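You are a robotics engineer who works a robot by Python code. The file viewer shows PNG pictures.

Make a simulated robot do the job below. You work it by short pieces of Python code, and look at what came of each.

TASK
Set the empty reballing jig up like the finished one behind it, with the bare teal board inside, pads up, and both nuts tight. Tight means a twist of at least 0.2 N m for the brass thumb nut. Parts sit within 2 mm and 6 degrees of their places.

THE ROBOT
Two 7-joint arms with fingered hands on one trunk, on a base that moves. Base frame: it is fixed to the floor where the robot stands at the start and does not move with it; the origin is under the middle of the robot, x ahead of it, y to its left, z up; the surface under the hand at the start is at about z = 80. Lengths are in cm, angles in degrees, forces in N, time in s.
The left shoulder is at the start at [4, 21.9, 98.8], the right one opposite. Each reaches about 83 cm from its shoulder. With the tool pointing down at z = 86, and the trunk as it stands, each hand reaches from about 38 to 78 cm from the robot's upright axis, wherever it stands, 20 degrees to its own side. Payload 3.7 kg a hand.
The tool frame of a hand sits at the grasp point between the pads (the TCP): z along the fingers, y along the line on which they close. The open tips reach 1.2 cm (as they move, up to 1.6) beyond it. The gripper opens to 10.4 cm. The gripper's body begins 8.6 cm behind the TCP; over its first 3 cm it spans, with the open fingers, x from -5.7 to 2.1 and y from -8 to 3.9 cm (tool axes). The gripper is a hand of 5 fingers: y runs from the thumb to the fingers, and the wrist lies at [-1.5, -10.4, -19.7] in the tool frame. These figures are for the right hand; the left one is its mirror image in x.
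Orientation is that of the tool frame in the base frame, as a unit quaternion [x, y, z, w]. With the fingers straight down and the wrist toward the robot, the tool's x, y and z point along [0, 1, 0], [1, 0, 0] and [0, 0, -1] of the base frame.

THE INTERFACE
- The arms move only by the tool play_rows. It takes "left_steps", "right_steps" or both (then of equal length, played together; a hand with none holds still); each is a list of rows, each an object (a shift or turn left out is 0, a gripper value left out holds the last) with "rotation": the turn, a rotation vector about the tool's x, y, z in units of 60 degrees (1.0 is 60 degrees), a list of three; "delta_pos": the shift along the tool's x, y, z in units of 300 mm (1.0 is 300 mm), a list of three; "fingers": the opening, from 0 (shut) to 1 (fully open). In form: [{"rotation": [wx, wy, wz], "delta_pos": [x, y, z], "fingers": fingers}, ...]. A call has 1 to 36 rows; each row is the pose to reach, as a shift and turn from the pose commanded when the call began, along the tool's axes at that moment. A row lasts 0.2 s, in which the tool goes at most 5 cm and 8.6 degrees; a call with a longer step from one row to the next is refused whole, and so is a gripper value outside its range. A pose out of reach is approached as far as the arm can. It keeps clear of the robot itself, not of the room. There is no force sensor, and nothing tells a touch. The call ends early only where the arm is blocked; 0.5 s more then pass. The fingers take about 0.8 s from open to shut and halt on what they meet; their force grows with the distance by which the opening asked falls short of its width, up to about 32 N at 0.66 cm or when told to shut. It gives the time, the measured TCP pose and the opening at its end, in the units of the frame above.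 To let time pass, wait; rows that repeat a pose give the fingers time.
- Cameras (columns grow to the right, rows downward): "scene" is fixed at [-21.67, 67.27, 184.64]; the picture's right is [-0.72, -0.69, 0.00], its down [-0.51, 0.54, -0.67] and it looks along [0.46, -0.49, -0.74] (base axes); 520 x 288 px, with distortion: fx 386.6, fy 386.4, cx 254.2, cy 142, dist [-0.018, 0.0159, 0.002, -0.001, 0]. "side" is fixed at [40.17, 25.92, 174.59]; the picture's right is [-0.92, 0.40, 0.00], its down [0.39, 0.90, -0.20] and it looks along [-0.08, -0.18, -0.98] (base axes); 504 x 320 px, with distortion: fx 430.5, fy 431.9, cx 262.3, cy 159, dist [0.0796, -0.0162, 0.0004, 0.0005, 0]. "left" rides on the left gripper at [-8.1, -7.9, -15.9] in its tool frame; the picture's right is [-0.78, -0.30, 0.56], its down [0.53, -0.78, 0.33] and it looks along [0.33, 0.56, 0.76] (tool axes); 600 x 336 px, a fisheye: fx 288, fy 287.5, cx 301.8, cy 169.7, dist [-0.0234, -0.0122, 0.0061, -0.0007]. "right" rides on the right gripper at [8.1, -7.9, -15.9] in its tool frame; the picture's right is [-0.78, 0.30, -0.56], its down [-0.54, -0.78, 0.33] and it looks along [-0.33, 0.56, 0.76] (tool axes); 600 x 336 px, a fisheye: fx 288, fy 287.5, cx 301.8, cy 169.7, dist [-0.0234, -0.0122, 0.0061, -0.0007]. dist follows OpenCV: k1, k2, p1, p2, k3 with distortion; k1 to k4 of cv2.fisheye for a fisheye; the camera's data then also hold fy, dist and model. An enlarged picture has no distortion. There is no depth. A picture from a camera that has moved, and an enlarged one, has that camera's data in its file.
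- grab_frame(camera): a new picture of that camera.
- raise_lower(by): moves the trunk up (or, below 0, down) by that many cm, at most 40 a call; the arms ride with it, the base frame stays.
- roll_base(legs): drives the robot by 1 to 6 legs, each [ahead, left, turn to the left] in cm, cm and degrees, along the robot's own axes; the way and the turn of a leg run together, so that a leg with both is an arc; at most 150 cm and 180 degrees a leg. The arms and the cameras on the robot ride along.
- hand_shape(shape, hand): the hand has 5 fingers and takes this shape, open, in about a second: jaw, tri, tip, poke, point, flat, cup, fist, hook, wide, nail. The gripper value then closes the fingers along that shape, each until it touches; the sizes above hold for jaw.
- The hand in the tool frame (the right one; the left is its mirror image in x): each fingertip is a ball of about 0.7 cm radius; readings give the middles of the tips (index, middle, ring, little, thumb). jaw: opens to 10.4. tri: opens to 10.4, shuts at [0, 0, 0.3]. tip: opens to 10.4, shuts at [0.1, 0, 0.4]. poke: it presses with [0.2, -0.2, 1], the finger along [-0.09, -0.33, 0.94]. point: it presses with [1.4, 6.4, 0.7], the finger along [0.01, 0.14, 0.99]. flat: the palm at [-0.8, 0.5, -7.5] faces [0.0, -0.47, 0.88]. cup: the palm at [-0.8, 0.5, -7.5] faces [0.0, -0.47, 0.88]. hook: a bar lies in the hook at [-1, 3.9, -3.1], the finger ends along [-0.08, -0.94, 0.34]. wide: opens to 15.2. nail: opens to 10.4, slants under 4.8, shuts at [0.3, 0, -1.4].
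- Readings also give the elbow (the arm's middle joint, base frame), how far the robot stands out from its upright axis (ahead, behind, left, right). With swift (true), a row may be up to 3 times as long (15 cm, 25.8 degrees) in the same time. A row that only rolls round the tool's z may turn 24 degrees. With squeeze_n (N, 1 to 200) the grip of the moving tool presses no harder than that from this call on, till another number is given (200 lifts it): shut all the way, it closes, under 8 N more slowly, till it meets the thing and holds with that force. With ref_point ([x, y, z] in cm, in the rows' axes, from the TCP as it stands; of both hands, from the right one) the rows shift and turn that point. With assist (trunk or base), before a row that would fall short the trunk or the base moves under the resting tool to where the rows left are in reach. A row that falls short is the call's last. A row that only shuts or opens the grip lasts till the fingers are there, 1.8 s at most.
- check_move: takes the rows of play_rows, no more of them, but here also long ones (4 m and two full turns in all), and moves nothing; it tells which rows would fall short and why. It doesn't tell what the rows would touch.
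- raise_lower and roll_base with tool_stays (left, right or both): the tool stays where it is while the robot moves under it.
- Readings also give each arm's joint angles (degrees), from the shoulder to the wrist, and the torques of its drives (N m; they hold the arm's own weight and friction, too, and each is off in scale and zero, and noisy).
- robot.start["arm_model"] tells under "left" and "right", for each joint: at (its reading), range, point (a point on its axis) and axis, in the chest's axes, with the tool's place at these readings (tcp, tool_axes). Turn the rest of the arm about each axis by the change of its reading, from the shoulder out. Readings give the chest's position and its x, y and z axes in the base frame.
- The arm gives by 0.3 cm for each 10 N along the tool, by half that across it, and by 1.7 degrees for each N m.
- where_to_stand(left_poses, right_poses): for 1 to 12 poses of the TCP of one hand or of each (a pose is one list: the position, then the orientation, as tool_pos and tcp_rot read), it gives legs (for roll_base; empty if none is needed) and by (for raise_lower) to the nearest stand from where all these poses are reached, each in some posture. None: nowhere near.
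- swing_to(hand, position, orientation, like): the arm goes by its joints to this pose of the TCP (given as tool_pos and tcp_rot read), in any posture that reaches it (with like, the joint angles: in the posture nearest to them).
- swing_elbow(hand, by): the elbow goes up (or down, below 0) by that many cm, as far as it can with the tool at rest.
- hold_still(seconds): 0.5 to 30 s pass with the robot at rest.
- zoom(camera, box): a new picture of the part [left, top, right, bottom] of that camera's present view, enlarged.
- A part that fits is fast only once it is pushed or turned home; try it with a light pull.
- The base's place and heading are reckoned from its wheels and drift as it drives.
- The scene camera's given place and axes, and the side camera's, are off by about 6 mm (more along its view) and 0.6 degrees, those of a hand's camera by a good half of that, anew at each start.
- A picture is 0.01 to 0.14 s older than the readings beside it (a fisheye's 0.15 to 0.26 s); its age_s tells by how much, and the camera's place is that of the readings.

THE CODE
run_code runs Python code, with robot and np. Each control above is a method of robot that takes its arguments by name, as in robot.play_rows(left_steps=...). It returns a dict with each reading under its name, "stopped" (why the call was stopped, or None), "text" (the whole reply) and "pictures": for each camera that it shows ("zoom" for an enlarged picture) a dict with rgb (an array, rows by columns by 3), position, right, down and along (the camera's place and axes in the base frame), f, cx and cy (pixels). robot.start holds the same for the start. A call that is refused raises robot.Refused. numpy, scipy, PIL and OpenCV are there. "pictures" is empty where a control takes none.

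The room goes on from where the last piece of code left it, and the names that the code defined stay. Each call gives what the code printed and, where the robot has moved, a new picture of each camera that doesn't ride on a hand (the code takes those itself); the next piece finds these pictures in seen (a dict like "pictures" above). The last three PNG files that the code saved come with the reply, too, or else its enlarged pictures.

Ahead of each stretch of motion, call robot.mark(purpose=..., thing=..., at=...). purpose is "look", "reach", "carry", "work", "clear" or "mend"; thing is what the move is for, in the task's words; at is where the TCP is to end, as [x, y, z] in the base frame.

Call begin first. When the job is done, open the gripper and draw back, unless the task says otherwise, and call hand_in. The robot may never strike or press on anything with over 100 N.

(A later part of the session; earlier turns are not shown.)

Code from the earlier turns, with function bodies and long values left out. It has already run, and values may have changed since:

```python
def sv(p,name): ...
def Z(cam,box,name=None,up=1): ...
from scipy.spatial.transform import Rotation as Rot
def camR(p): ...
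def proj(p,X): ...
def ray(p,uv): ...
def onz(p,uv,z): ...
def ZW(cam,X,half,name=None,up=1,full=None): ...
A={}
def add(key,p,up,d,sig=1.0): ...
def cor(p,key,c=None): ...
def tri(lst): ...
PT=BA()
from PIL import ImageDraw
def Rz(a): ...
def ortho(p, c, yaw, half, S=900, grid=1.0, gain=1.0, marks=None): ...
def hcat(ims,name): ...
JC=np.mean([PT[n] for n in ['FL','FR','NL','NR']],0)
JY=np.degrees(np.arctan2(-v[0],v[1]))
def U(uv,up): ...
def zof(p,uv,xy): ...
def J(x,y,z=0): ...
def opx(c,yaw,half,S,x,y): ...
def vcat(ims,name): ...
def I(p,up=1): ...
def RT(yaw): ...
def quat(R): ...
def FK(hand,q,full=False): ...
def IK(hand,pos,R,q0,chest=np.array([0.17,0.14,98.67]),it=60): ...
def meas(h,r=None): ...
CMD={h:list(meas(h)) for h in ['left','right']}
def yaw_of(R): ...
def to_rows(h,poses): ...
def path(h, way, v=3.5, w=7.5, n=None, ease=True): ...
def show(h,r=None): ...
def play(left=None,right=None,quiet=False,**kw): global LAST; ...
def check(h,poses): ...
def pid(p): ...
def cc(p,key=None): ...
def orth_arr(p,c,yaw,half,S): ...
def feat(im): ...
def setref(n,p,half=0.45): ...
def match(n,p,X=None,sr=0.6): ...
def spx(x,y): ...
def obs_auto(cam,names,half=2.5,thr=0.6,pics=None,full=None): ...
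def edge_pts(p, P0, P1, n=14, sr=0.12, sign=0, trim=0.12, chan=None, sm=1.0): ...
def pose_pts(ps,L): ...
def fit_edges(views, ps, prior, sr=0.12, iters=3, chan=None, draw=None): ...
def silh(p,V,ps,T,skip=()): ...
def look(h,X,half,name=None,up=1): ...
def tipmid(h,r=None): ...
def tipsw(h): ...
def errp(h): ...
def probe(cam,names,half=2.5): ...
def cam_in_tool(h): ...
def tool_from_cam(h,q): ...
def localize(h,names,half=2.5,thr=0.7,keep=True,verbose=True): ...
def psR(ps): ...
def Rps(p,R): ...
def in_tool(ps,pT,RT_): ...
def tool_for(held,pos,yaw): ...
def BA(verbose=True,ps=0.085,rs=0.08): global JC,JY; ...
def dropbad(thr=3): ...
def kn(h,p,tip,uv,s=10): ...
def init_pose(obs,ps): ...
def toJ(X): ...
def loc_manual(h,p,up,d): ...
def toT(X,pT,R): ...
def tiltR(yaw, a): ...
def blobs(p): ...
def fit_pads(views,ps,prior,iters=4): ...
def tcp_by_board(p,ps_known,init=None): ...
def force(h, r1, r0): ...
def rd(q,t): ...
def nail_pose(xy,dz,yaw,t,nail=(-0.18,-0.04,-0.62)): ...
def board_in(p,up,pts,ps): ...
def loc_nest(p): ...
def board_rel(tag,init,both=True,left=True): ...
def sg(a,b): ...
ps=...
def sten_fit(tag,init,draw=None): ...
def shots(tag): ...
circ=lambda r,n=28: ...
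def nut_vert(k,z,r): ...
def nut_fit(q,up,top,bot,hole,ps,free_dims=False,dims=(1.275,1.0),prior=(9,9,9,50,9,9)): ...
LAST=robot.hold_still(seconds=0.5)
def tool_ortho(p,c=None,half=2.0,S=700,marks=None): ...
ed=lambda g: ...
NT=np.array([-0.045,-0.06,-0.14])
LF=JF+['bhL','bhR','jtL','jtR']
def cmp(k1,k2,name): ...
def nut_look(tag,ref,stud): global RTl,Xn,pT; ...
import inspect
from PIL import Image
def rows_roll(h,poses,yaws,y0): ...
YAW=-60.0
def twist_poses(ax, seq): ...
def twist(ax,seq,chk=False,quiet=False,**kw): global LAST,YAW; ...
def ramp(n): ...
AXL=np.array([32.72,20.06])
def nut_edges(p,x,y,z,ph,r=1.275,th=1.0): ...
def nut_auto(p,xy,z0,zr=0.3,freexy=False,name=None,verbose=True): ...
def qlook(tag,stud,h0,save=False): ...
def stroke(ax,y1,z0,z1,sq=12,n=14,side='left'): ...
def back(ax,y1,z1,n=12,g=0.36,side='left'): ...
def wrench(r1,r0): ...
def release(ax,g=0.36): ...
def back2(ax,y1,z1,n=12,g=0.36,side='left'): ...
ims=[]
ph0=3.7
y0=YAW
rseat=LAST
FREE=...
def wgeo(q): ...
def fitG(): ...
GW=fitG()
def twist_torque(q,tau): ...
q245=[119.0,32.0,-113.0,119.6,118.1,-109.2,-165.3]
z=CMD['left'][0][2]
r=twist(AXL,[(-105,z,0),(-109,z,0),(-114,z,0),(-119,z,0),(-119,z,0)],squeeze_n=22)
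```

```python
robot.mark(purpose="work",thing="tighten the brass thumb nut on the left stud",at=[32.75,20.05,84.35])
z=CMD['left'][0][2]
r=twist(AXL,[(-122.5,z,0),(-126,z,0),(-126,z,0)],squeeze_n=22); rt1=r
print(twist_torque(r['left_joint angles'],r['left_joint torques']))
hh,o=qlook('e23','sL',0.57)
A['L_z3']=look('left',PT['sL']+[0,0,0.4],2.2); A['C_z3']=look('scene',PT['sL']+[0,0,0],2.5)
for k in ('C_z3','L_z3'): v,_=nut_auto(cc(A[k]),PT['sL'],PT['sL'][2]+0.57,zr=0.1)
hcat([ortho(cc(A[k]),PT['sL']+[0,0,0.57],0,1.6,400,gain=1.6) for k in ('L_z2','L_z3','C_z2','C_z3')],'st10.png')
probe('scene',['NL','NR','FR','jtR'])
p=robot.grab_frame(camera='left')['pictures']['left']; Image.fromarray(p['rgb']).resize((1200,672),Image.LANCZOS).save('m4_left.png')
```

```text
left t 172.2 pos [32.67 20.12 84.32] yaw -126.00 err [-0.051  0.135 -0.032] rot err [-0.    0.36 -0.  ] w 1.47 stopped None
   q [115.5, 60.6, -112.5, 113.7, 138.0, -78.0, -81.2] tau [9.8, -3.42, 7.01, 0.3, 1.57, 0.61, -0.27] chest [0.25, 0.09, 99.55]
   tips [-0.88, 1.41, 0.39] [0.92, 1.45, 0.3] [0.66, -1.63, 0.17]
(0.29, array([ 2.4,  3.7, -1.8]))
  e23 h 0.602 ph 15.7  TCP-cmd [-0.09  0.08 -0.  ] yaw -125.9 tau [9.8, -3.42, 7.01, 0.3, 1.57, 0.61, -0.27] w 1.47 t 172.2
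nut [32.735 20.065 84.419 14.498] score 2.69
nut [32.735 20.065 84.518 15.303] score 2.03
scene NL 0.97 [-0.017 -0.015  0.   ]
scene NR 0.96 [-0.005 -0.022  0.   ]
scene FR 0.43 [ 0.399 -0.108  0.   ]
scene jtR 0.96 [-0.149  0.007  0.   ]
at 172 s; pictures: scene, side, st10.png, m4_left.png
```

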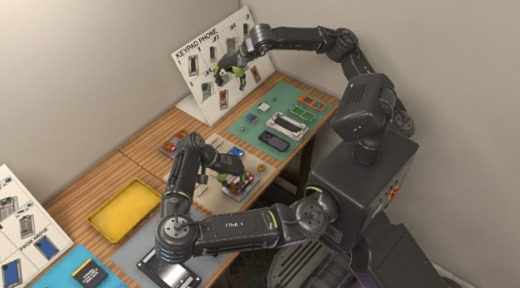

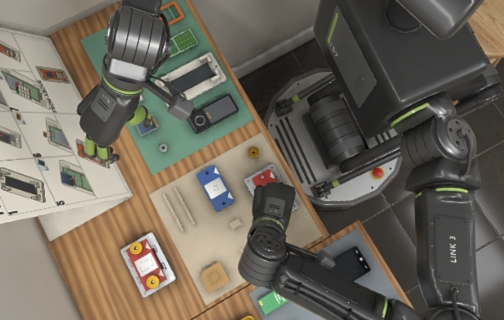

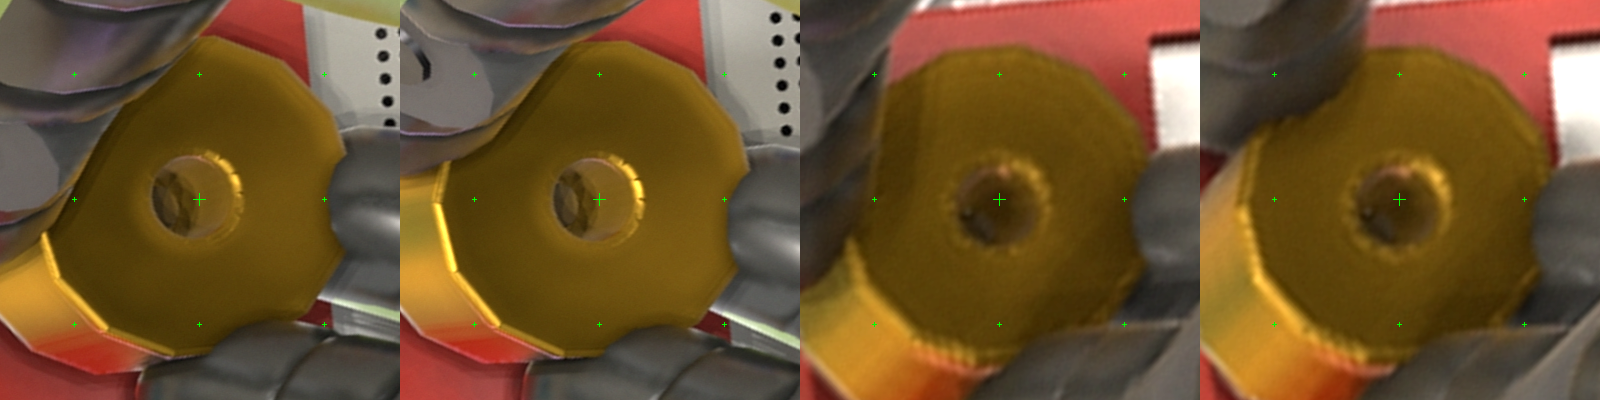

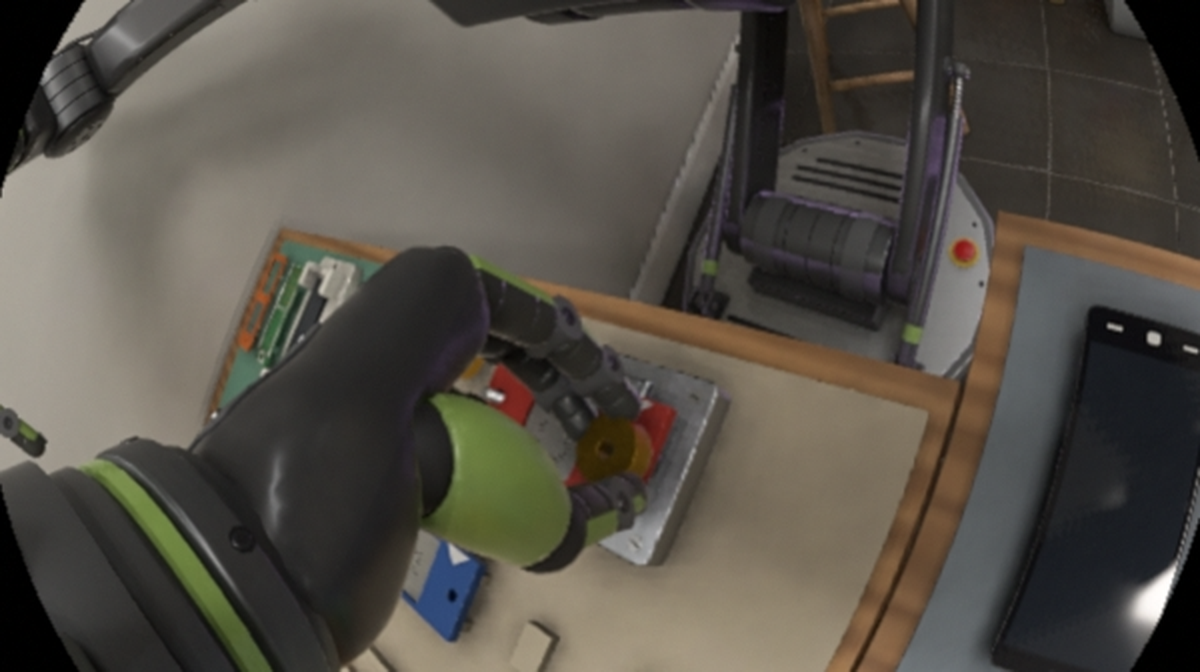

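```python
probe('side',['nA']); probe('scene',['nA'])
robot.mark(purpose="clear",thing="brass thumb nut on the left stud",at=[32.7,20.0,86.6])
r=release(AXL,0.38); print(twist_torque(r['left_joint angles'],r['left_joint torques']))
FREE.append((r['left_joint angles'],r['left_joint torques'][4:]))
hh,o=qlook('n24','sL',0.57); o.save('st11.png')
YG=-55.0
gA=np.r_[PT['nA'][:2]-(RT(YG)@np.r_[NT[:2],0])[:2],81.50]
p=CMD['left'][0].copy()
way=[(p+[0,0,1.7],RT(-126),0.38),(p+[0.05,-2.5,2.9],RT(-112),0.38),(gA+[0,3.0,5.4],RT(-68),0.38),(gA+[0,0,3.0],RT(YG),0.38),(gA+[0,0,1.3],RT(YG),0.37),(gA,RT(YG),0.36)]
ps=path('left',way,v=2.0); print(len(ps)); check('left',ps)
for x in ps: print(np.round(x[0],2),round(yaw_of(x[1]),1))
```

```text
Traceback (most recent call last):
  File "code102", line 1, in <module>
    probe('side',['nA']); probe('scene',['nA'])
    ~~~~~^^^^^^^^^^^^^^^
  File "code21", line 5, in probe
    p=ZW(cam,PT[n],half,full=full); uv,s,d=match(n,p); print(cam,n,'%.2f'%s,d)
                                           ~~~~~^^^^^
  File "code15", line 18, in match
    T,half=REF[n]; S=T.shape[0]+int(sr*200); q=cc(p)
           ~~~^^^
KeyError: 'nA'
at 172 s; pictures: 1216_zoom.png
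```

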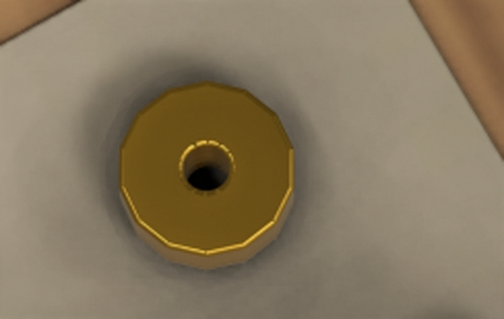

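```python
for cam in ('side','scene'):
    A[cam+'_nA']=look(cam,PT['nA']-[0,0,0.5],2.5); v,_=nut_auto(cc(A[cam+'_nA']),PT['nA'],PT['nA'][2],zr=0.1,freexy=True)
robot.mark(purpose="clear",thing="brass thumb nut on the left stud",at=[32.7,20.0,86.6])
r=release(AXL,0.38); print(twist_torque(r['left_joint angles'],r['left_joint torques']))
FREE.append((r['left_joint angles'],r['left_joint torques'][4:]))
hh,o=qlook('n24','sL',0.57); o.save('st11.png')
YG=-55.0
gA=np.r_[PT['nA'][:2]-(RT(YG)@np.r_[NT[:2],0])[:2],81.50]
p=CMD['left'][0].copy()
way=[(p+[0,0,1.7],RT(-126),0.38),(p+[0.05,-2.5,2.9],RT(-112),0.38),(gA+[0,3.0,5.4],RT(-68),0.38),(gA+[0,0,3.0],RT(YG),0.38),(gA+[0,0,1.3],RT(YG),0.37),(gA,RT(YG),0.36)]
ps=path('left',way,v=2.0); print(len(ps)); check('left',ps)
for x in ps: print(np.round(x[0],2),round(yaw_of(x[1]),1))
```

```text
nut [33.039  6.374 81.522 15.174] score 3.20
nut [33.043  6.349 81.619 15.363] score 3.87
wrench by hand [-1.13 -5.15 -0.25 -0.01 -0.   -0.31] free tau [10.07, -2.55, 6.47, -0.98, 0.77, 0.13, 0.0]
(-0.03, array([ 0. , -0.1,  0.1]))
  n24 h 0.571 ph 14.8  TCP-cmd [-0.09 -0.07 -0.03] yaw -126.0 tau [10.07, -2.55, 6.47, -0.98, 0.77, 0.13, 0.0] w 4.1 t 173.7
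14
every row is in reach
left fingertips at the last pose, as now bent (base frame): [[33.9, 3.8, 81.0], [35.3, 4.8, 81.1], [34.8, 8.4, 87.0], [35.5, 9.2, 87.7], [31.4, 8.8, 81.1]]
[32.72 19.99 85.26] -126.0
[32.72 19.83 86.4 ] -123.4
[32.75 18.39 87.12] -116.2
[32.79 16.94 87.25] -109.0
[32.85 15.64 87.24] -101.8
[32.93 14.35 87.21] -94.6
[33.01 13.04 87.15] -87.4
[33.08 11.71 87.08] -80.2
[33.12 10.35 86.98] -73.0
[33.13  8.87 86.78] -66.0
[33.13  6.98 85.59] -59.5
[33.13  6.38 83.95] -55.0
[33.13  6.38 82.27] -55.0
[33.13  6.38 81.5 ] -55.0
at 174 s; pictures: scene, side, st11.png
```

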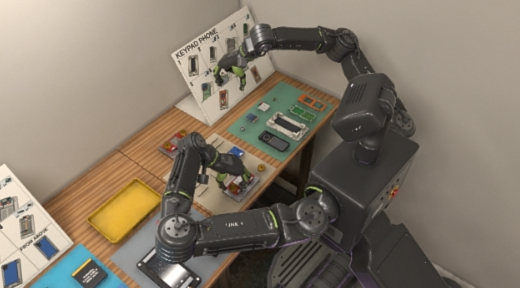

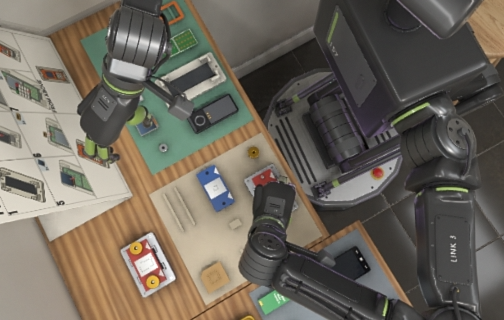

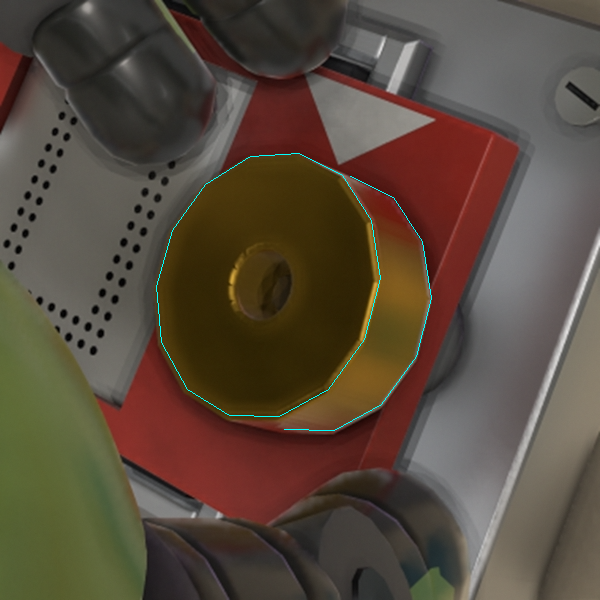

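```python
gA=np.r_[np.array([33.05,6.38])-(RT(YG)@np.r_[NT[:2],0])[:2],81.50]
p=CMD['left'][0].copy()
way=[(p+[0,0,1.7],RT(-126),0.38),(p+[0.05,-2.5,2.9],RT(-112),0.38),(gA+[0,3.0,5.4],RT(-68),0.37),(gA+[0,0,3.0],RT(YG),0.35),(gA+[0,0,1.3],RT(YG),0.35),(gA,RT(YG),0.35)]
ps=path('left',way,v=1.8); ps.append(ps[-1])
robot.mark(purpose="reach",thing="second brass thumb nut",at=[float(x) for x in gA])
r=play(left=ps); YAW=YG
pT,RTl=localize('left',LF,keep=False)
A['L_a0']=look('left',PT['nA']-[0,0,0.5],3.5); v,o=nut_auto(cc(A['L_a0']),PT['nA'],PT['nA'][2],zr=0.1,freexy=True,name='a0.png'); print('nut in tool',RTl.T@(v[:3]-pT))
p=robot.grab_frame(camera='left')['pictures']['left']; Image.fromarray(p['rgb']).resize((1200,672),Image.LANCZOS).save('m5_left.png')
```

```text
left t 177.4 pos [32.93  6.48 81.34] yaw -55.34 err [-0.191  0.123 -0.16 ] rot err [ 0.21 -0.29 -0.34] w 3.69 stopped None
   q [127.3, 42.7, -125.8, 139.6, 70.6, -36.2, 51.1] tau [9.18, -1.65, 4.22, -1.25, -0.12, 0.15, -0.12] chest [0.16, 0.02, 99.34]
   tips [-0.87, 2.41, 0.42] [0.89, 2.46, 0.39] [0.02, -2.66, 0.28]
left seen ['FR', 'NR', 'jtR'] res 6.50 c [-0.033  0.005  0.111  0.028 -0.035 -0.032] 
   TCP [33.055  6.32  81.399] yaw -55.37 vs cmd [-0.067 -0.037 -0.101] [ 0.06  -0.247 -0.373]
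nut [33.071  6.38  81.584 16.097] score 2.74
nut in tool [ 0.048 -0.04  -0.185]
at 177 s; pictures: scene, side, a0.png, m5_left.png
```

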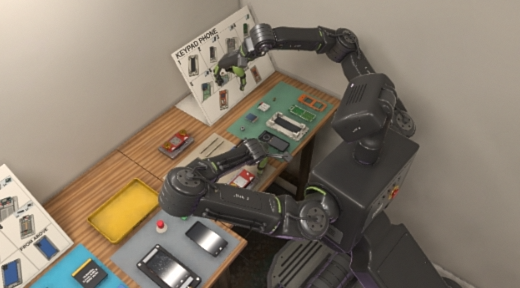

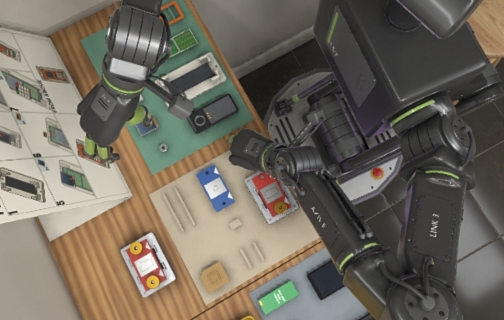

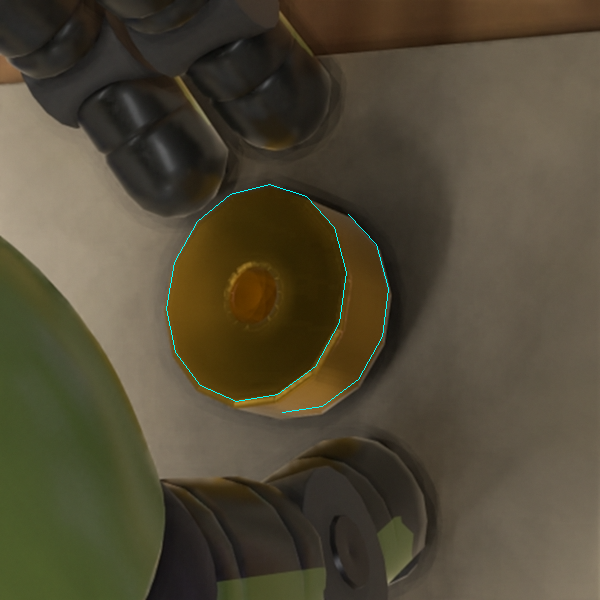

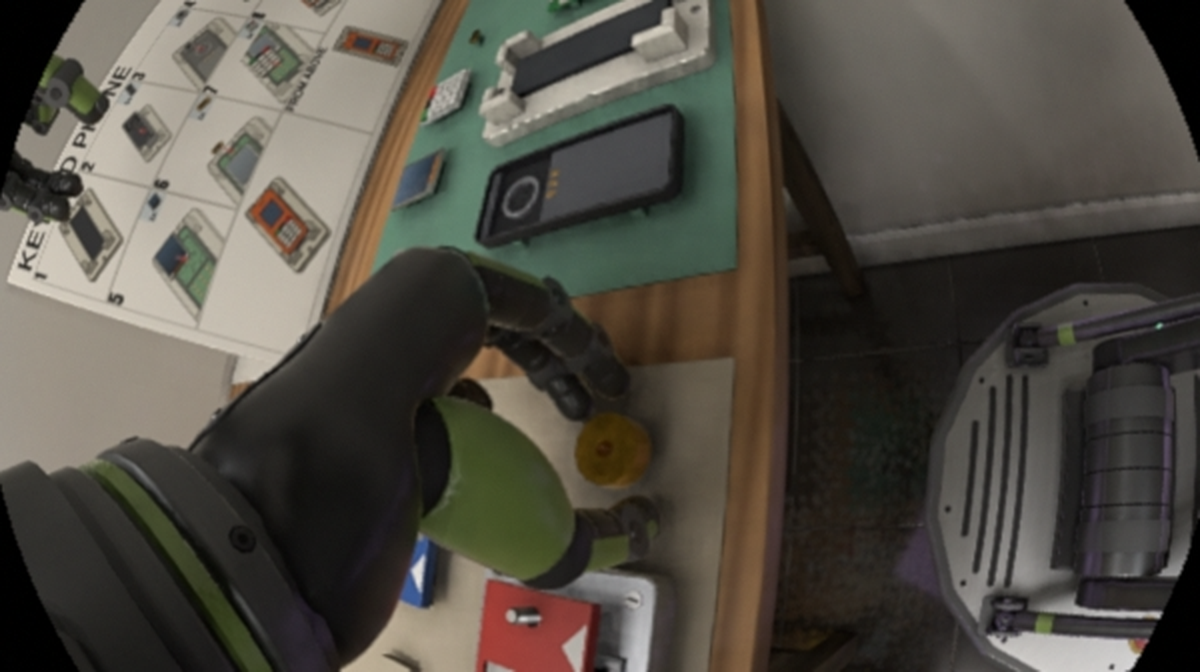

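```python
probe('side',['FL','FR','NL','NR','jtL','jtR','jwNL','jwNR']); probe('scene',['FL','FR','NL','NR','jtL','jtR','jwNL','jwNR'])
A['S_j1']=look('side',JC+[0,0,1.3],6.5); A['L_sR']=look('left',PT['sR']-[0,0,0.6],2.0)
hcat([ortho(cc(A['S_j1']),JC+[0,0,1.33],JY,(3.6,5.8),900),Image.fromarray(A['L_sR']['rgb'])],'j1.png')
robot.mark(purpose="reach",thing="second brass thumb nut",at=[float(x) for x in gA])
r=play(left=[(gA+[0,0,0.12],RT(YG),0.30),(gA+[0,0,0.12],RT(YG),0.0)],squeeze_n=12)
A['L_a1']=look('left',CMD['left'][0]-[0,0,0.4],3.0); cmp('L_n4','L_a1','a1.png')
```

```text
side FL 0.97 [-0.     0.008  0.   ]
side FR 0.98 [ 0.001 -0.001  0.   ]
side NL 0.97 [-0.008  0.003  0.   ]
side NR 0.48 [0.268 0.01  0.   ]
side jtL 0.84 [-0.032  0.037  0.   ]
side jtR 0.39 [-0.137  0.017  0.   ]
Traceback (most recent call last):
  File "code105", line 1, in <module>
    probe('side',['FL','FR','NL','NR','jtL','jtR','jwNL','jwNR']); probe('scene',['FL','FR','NL','NR','jtL','jtR','jwNL','jwNR'])
    ~~~~~^^^^^^^^^^^^^^^^^^^^^^^^^^^^^^^^^^^^^^^^^^^^^^^^^^^^^^^^
  File "code21", line 5, in probe
    p=ZW(cam,PT[n],half,full=full); uv,s,d=match(n,p); print(cam,n,'%.2f'%s,d)
                                           ~~~~~^^^^^
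  File "code15", line 18, in match
    T,half=REF[n]; S=T.shape[0]+int(sr*200); q=cc(p)
           ~~~^^^
KeyError: 'jwNL'
at 177 s; pictures: 1251_zoom.png, 1252_zoom.png, 1253_zoom.png
```

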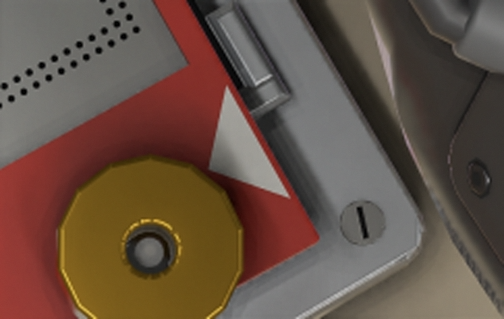

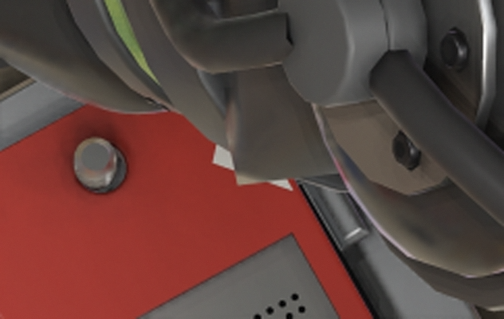

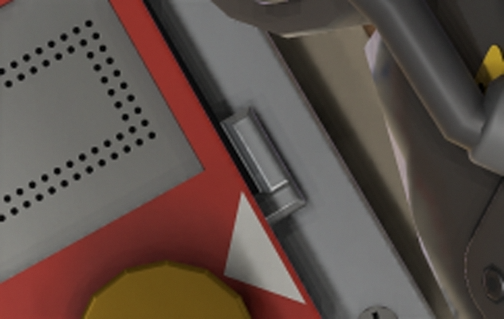

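```python
A['S_j1']=look('side',JC+[0,0,1.3],6.5); A['L_sR']=look('left',PT['sR']-[0,0,0.6],2.0)
hcat([ortho(cc(A['S_j1']),JC+[0,0,1.33],JY,(3.6,5.8),900),Image.fromarray(A['L_sR']['rgb'])],'j1.png')
robot.mark(purpose="reach",thing="second brass thumb nut",at=[float(x) for x in gA])
r=play(left=[(gA+[0,0,0.12],RT(YG),0.30),(gA+[0,0,0.12],RT(YG),0.0)],squeeze_n=12)
A['L_a1']=look('left',CMD['left'][0]-[0,0,0.4],3.0); cmp('L_n4','L_a1','a1.png')
```

```text
left t 178.3 pos [32.95  6.48 81.34] yaw -55.31 err [-0.171  0.123 -0.28 ] rot err [ 0.32 -0.26 -0.31] w 2.6 stopped None
   q [127.3, 42.6, -125.7, 139.5, 70.7, -36.3, 51.1] tau [9.87, -2.42, 5.24, -1.31, -0.18, 0.52, -0.03] chest [0.18, 0.03, 99.34]
   tips [-0.78, 1.82, 0.23] [0.86, 1.9, 0.26] [-0.12, -1.55, 0.15]
at 178 s; pictures: scene, side, j1.png, a1.png
```

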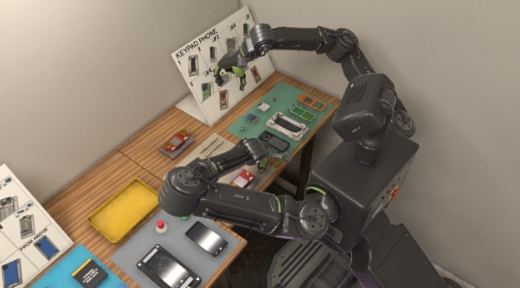

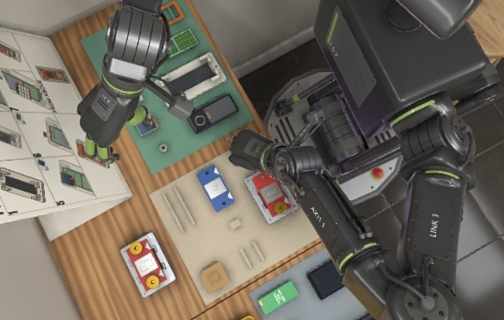

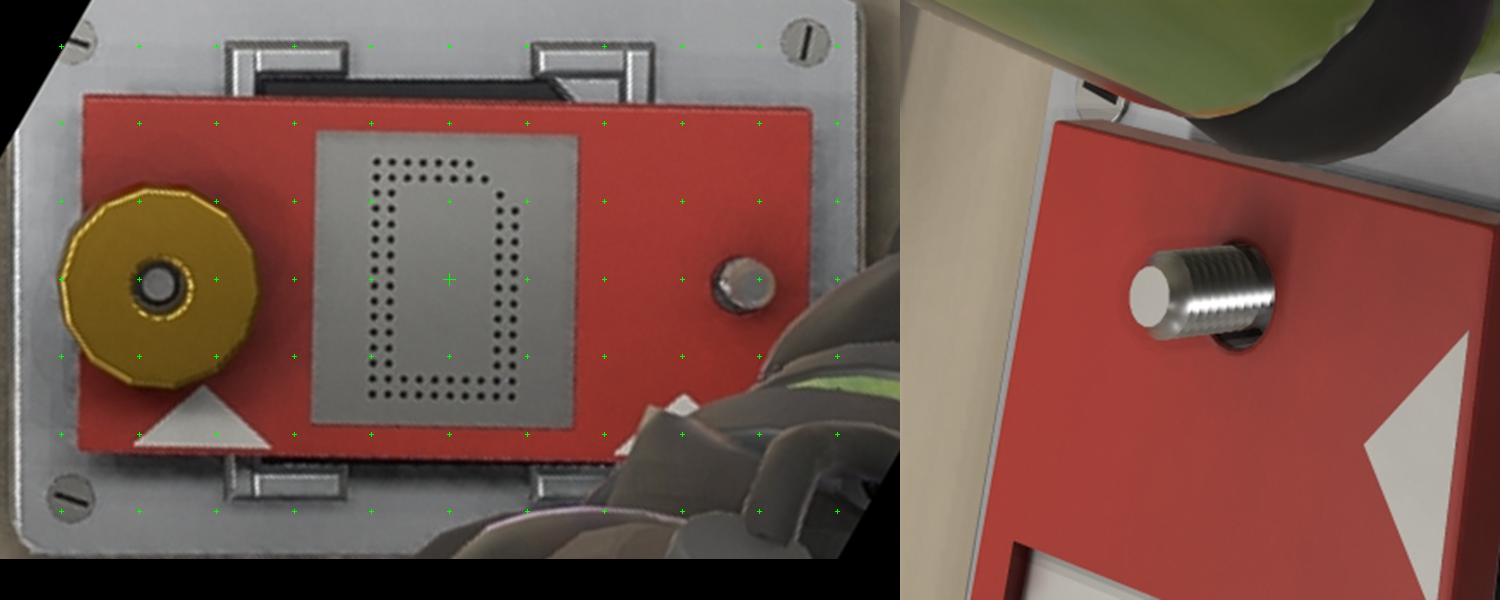

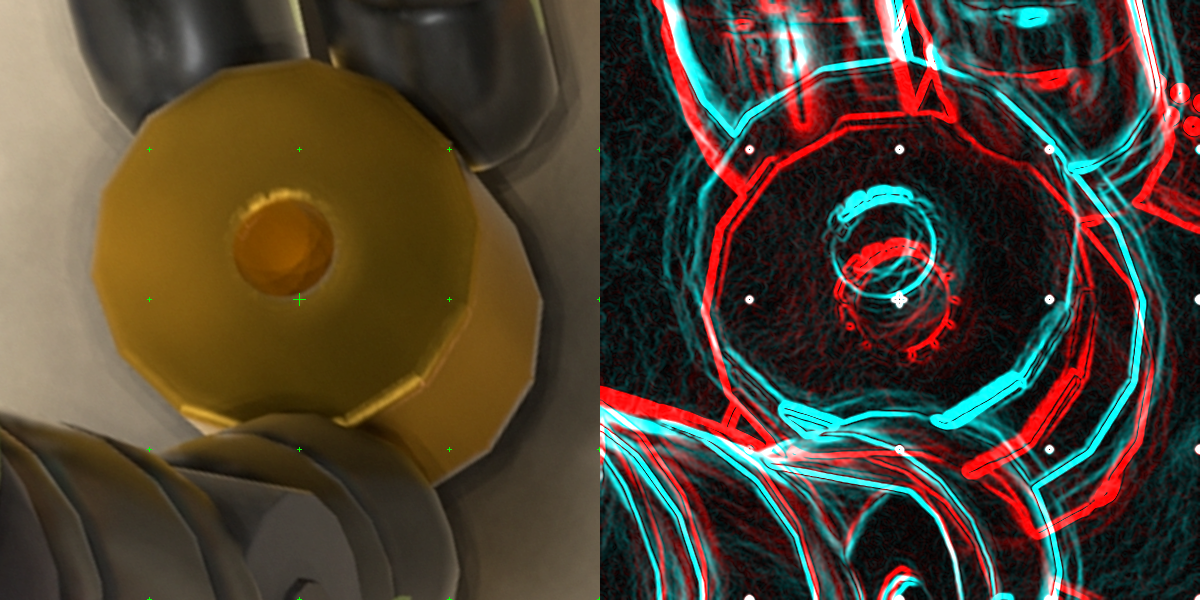

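```python
print(r['text'])
A['L_a2']=look('left',CMD['left'][0]-[0,0,0.4],3.0,'a2z.png'); cmp('L_n4','L_a2','a2.png')
```

```text
time: 178.3
left_tool_pos: [32.95, 6.48, 81.34]
left_tcp_rot: [0.954, 0.298, 0.003, -0.002]
left_width: 2.6
left_shape: tri
left_fingertips: [[-0.78, 1.82, 0.23], [0.86, 1.9, 0.26], [2.49, -0.73, -5.97], [3.58, -0.8, -6.59], [-0.12, -1.55, 0.15]]
left_joint angles: [127.3, 42.6, -125.7, 139.5, 70.7, -36.3, 51.1]
left_joint torques: [9.87, -2.42, 5.24, -1.31, -0.18, 0.52, -0.03]
left_elbow: [24.3, 42.0, 113.42]
right_tool_pos: [53.07, -0.14, 101.96]
right_tcp_rot: [0.572, 0.82, 0.0, 0.001]
right_width: 6.09
right_shape: tri
right_fingertips: [[0.87, 3.79, 0.41], [-0.79, 3.73, 0.47], [-2.53, -0.75, -5.5], [-3.59, -0.78, -6.21], [0.0, -3.94, 0.24]]
right_joint angles: [114.5, 18.9, -82.6, 82.5, -95.1, 81.7, -134.0]
right_joint torques: [14.48, 0.21, 6.66, -2.84, -0.71, -0.68, -0.07]
right_elbow: [31.57, -30.15, 112.35]
left joints allow a turn about the tool's z of: [10.0, -20.0]
trunk travel left (down, up): [-23.1, 24.0]
robot x, y, heading: [0.05, -0.07, 0.0]
stands out: [60.2, 42.5, 49.8, 37.0]
chest position: [0.18, 0.03, 99.34]
chest axes: [[1.0, 0.0, -0.0014], [0.0, 1.0, -0.0006], [0.0014, 0.0006, 1.0]]
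at 178 s; pictures: a2z.png, a2.png
```

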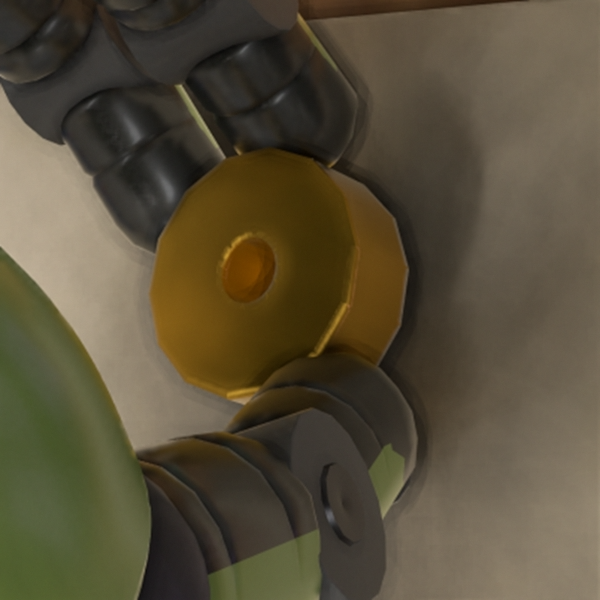

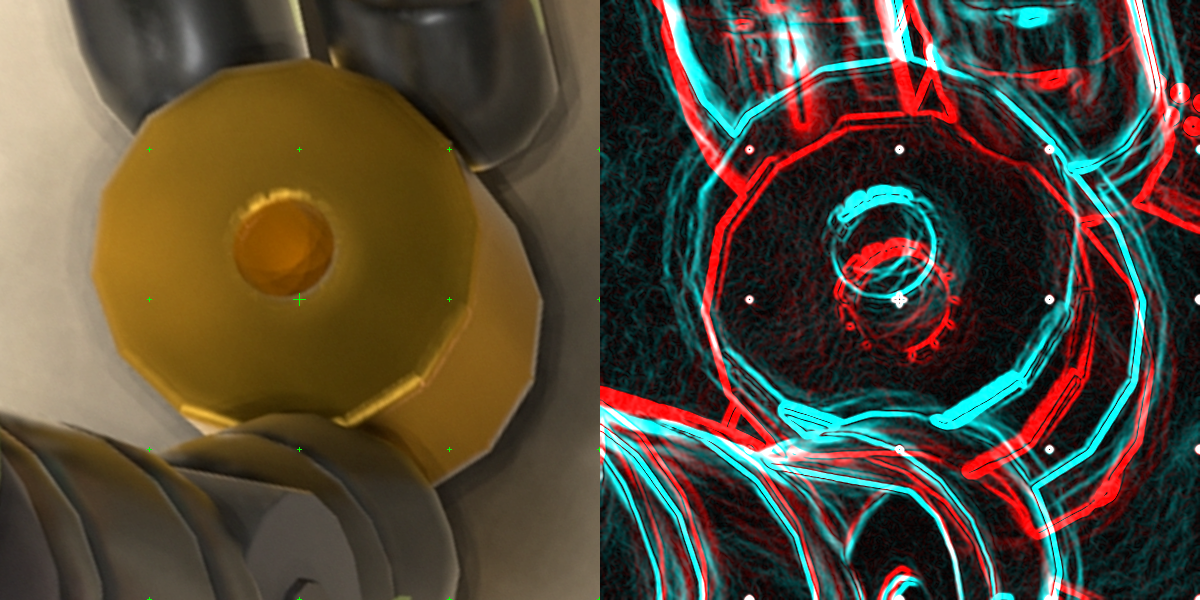

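```python
robot.mark(purpose="carry",thing="second brass thumb nut to the right stud",at=[33.65,12.5,85.9])
r=play(left=[(gA+[0,0,0.3],RT(YG),0),(gA+[0,0,0.6],RT(YG),0),(gA+[0,0,1.2],RT(YG),0),(gA+[0,0,1.5],RT(YG),0),(gA+[0,0,1.5],RT(YG),0)],squeeze_n=12)
A['L_a3']=look('left',CMD['left'][0]-[0,0,0.4],3.0,'a3z.png'); cmp('L_n4','L_a3','a3.png')
```

```text
left t 179.4 pos [32.94  6.38 82.84] yaw -55.45 err [-0.181  0.023 -0.16 ] rot err [ 0.18 -0.18 -0.45] w 2.02 stopped None
   q [131.0, 42.6, -126.0, 139.3, 76.1, -35.5, 48.2] tau [9.54, -1.97, 5.65, -2.43, -0.29, 0.64, -0.02] chest [0.17, 0.02, 99.36]
   tips [-0.9, 1.68, 0.45] [0.98, 1.69, 0.41] [-0.16, -1.57, 0.17]
at 179 s; pictures: scene, side, a3z.png, a3.png
```

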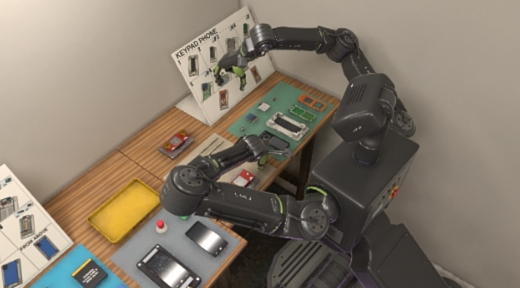

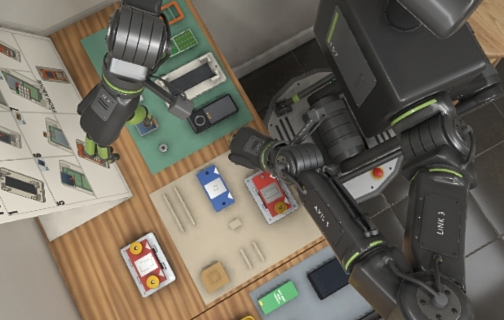

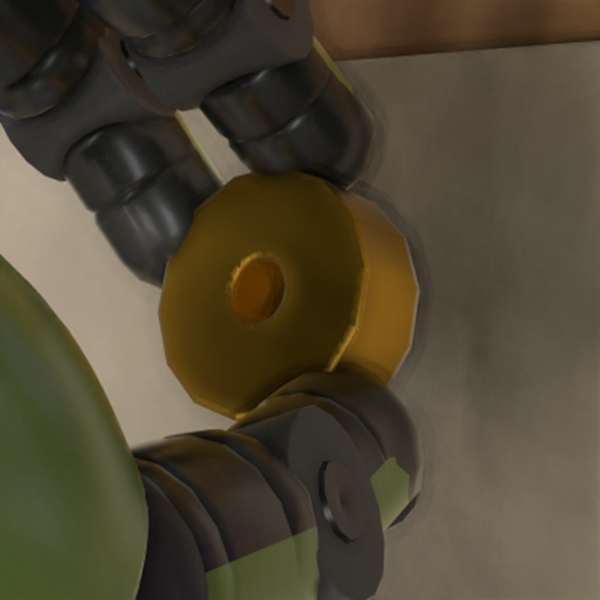

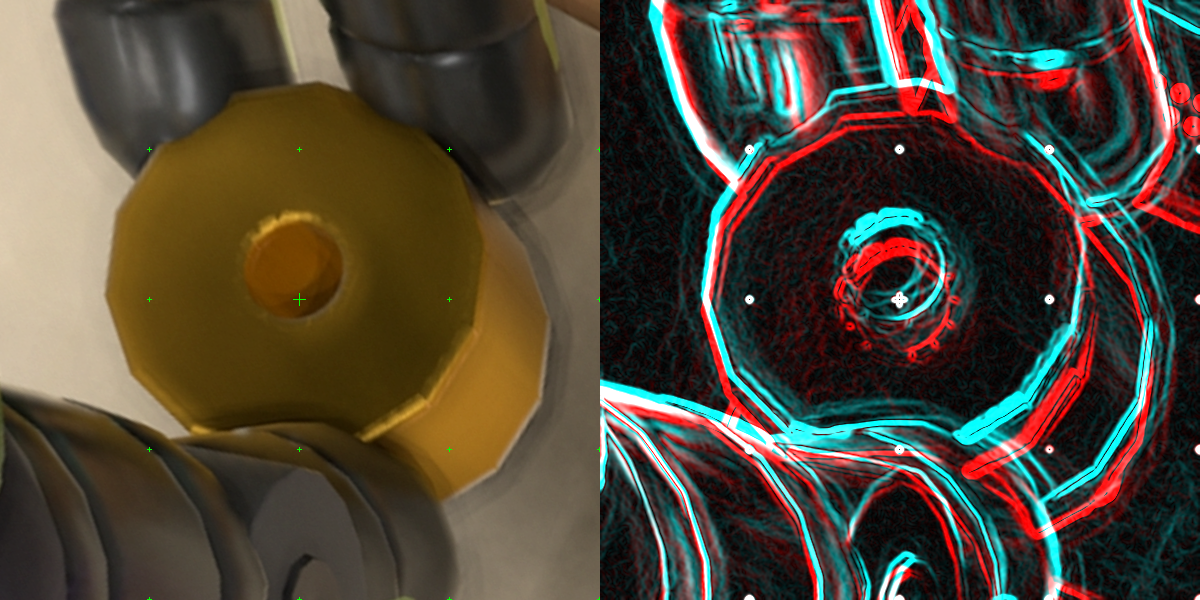

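```python
def toolcam(p):
    q=dict(cor(p,'left')); pp,RR=tool_from_cam('left',p)
    M=np.array([[0,1,0],[1,0,0],[0,0,-1.]])@RR.T
    q['position']=M@(q['position']-pp); q['right'],q['down'],q['along']=camR(q)@M.T
    return q   # frame: x=tool y, y=tool x, z=-tool z (same as the base frame at yaw 0)
def nut_edges6(p,v,r=1.275,th=1.03,hole=0.37):
    R=Rot.from_rotvec(np.radians([v[4],v[5],0])).as_matrix(); c=np.array(v[:3]); cam=R.T@(np.array(p['position'])-c)
    a=np.radians(v[3]+np.arange(15)*360/14); V=np.c_[r*np.cos(a),r*np.sin(a),np.full(15,-0.02)]; E=[];K=[]
    for i in range(14):
        m=(V[i]+V[i+1])/2; E.append((V[i],V[i+1])); front=m[:2]@(cam-m)[:2]>0; K.append(1 if front else 0)
        if front: E.append((V[i]-[0,0,th-0.02],V[i+1]-[0,0,th-0.02])); K.append(2)
    return np.array(E)@R.T+c,np.array(K)
def show6(p,v,name=None,up=2,box=None,**kw):
    o=Image.fromarray(np.clip(p['rgb']*1.5,0,255).astype(np.uint8)).resize((p['rgb'].shape[1]*up,p['rgb'].shape[0]*up),Image.BICUBIC); d=ImageDraw.Draw(o)
    E,K=nut_edges6(p,v,**kw)
    for e in E:
        for q in (proj(p,e)+0.5)*up-0.5: d.ellipse([q[0]-2,q[1]-2,q[0]+2,q[1]+2],fill=(0,255,255))
    q=(proj(p,np.array(v[:3]))[0]+0.5)*up-0.5; d.ellipse([q[0]-2,q[1]-2,q[0]+2,q[1]+2],fill=(0,255,255))
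    if name: o.save(name)
    return o
A['L_a3b']=look('left',CMD['left'][0]+RT(YG)@[0,0.1,0.3],1.9)
im=Image.fromarray(np.clip(A['L_a3b']['rgb']*1.7,0,255).astype(np.uint8)).resize((1200,1200),Image.BICUBIC); im.save('a3b.png'); print(A['L_a3b']['rgb'].shape)
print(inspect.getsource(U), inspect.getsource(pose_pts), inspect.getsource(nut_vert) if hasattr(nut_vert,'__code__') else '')
```

```text
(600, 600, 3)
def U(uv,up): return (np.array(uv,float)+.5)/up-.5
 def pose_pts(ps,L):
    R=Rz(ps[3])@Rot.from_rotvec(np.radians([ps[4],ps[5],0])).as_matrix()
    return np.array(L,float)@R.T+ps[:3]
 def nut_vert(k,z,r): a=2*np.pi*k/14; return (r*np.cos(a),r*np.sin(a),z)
at 179 s; pictures: a3b.png
```

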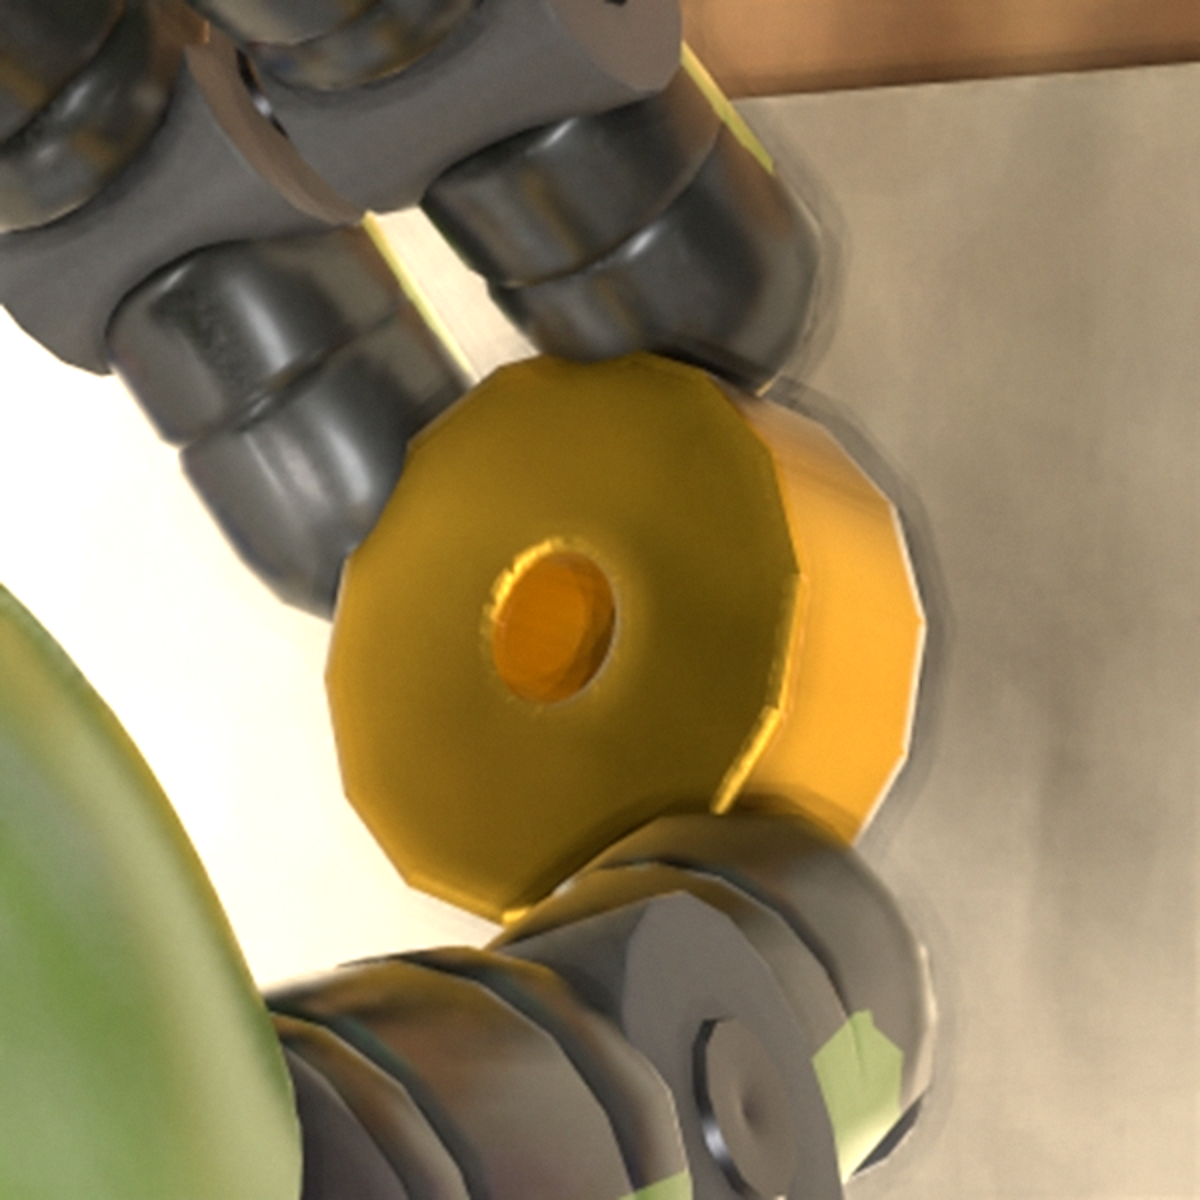

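```python
q=toolcam(A['L_a3b'])
top=[(500,368),(408,443),(345,563),(326,680),(345,795),(409,886),(505,922),(722,815),(785,710),(803,575),(775,450),(712,375)]
bot=[(818,424),(893,505),(926,625),(908,755),(855,845)]
v1=nut_fit(q,2,top,bot,(555,625),[0.1,-0.05,0.14,0,0,0])
v2=nut_fit(q,2,top,bot,(555,625),[0.1,-0.05,0.14,0,0,0],free_dims=True,prior=(9,9,0.1,50,9,9))
v3=nut_fit(q,2,top,bot,(555,625),[0.1,-0.05,0.14,0,0,0],prior=(9,9,9,50,0.01,0.01))
show6(q,v1,'a3c.png',th=1.0)
# the nut as it stood on the mat (level), for the bias
im=Image.fromarray(np.clip(A['L_a0']['rgb']*1.8,0,255).astype(np.uint8)).crop((130,150,430,450)).resize((1200,1200),Image.BICUBIC); im.save('a0c.png')
```

```text
nut [ 0.096 -0.066  0.234 -5.03  -0.738  1.917] res 10.555881871816723
nut [ 0.145 -0.015  0.14  -5.054 -0.48   1.37   1.276  1.039] res 10.144064061253857
nut [ 0.131 -0.025  0.149 -5.442 -0.001  0.003] res 9.143030715312761
at 179 s; pictures: a3c.png, a0c.png
```

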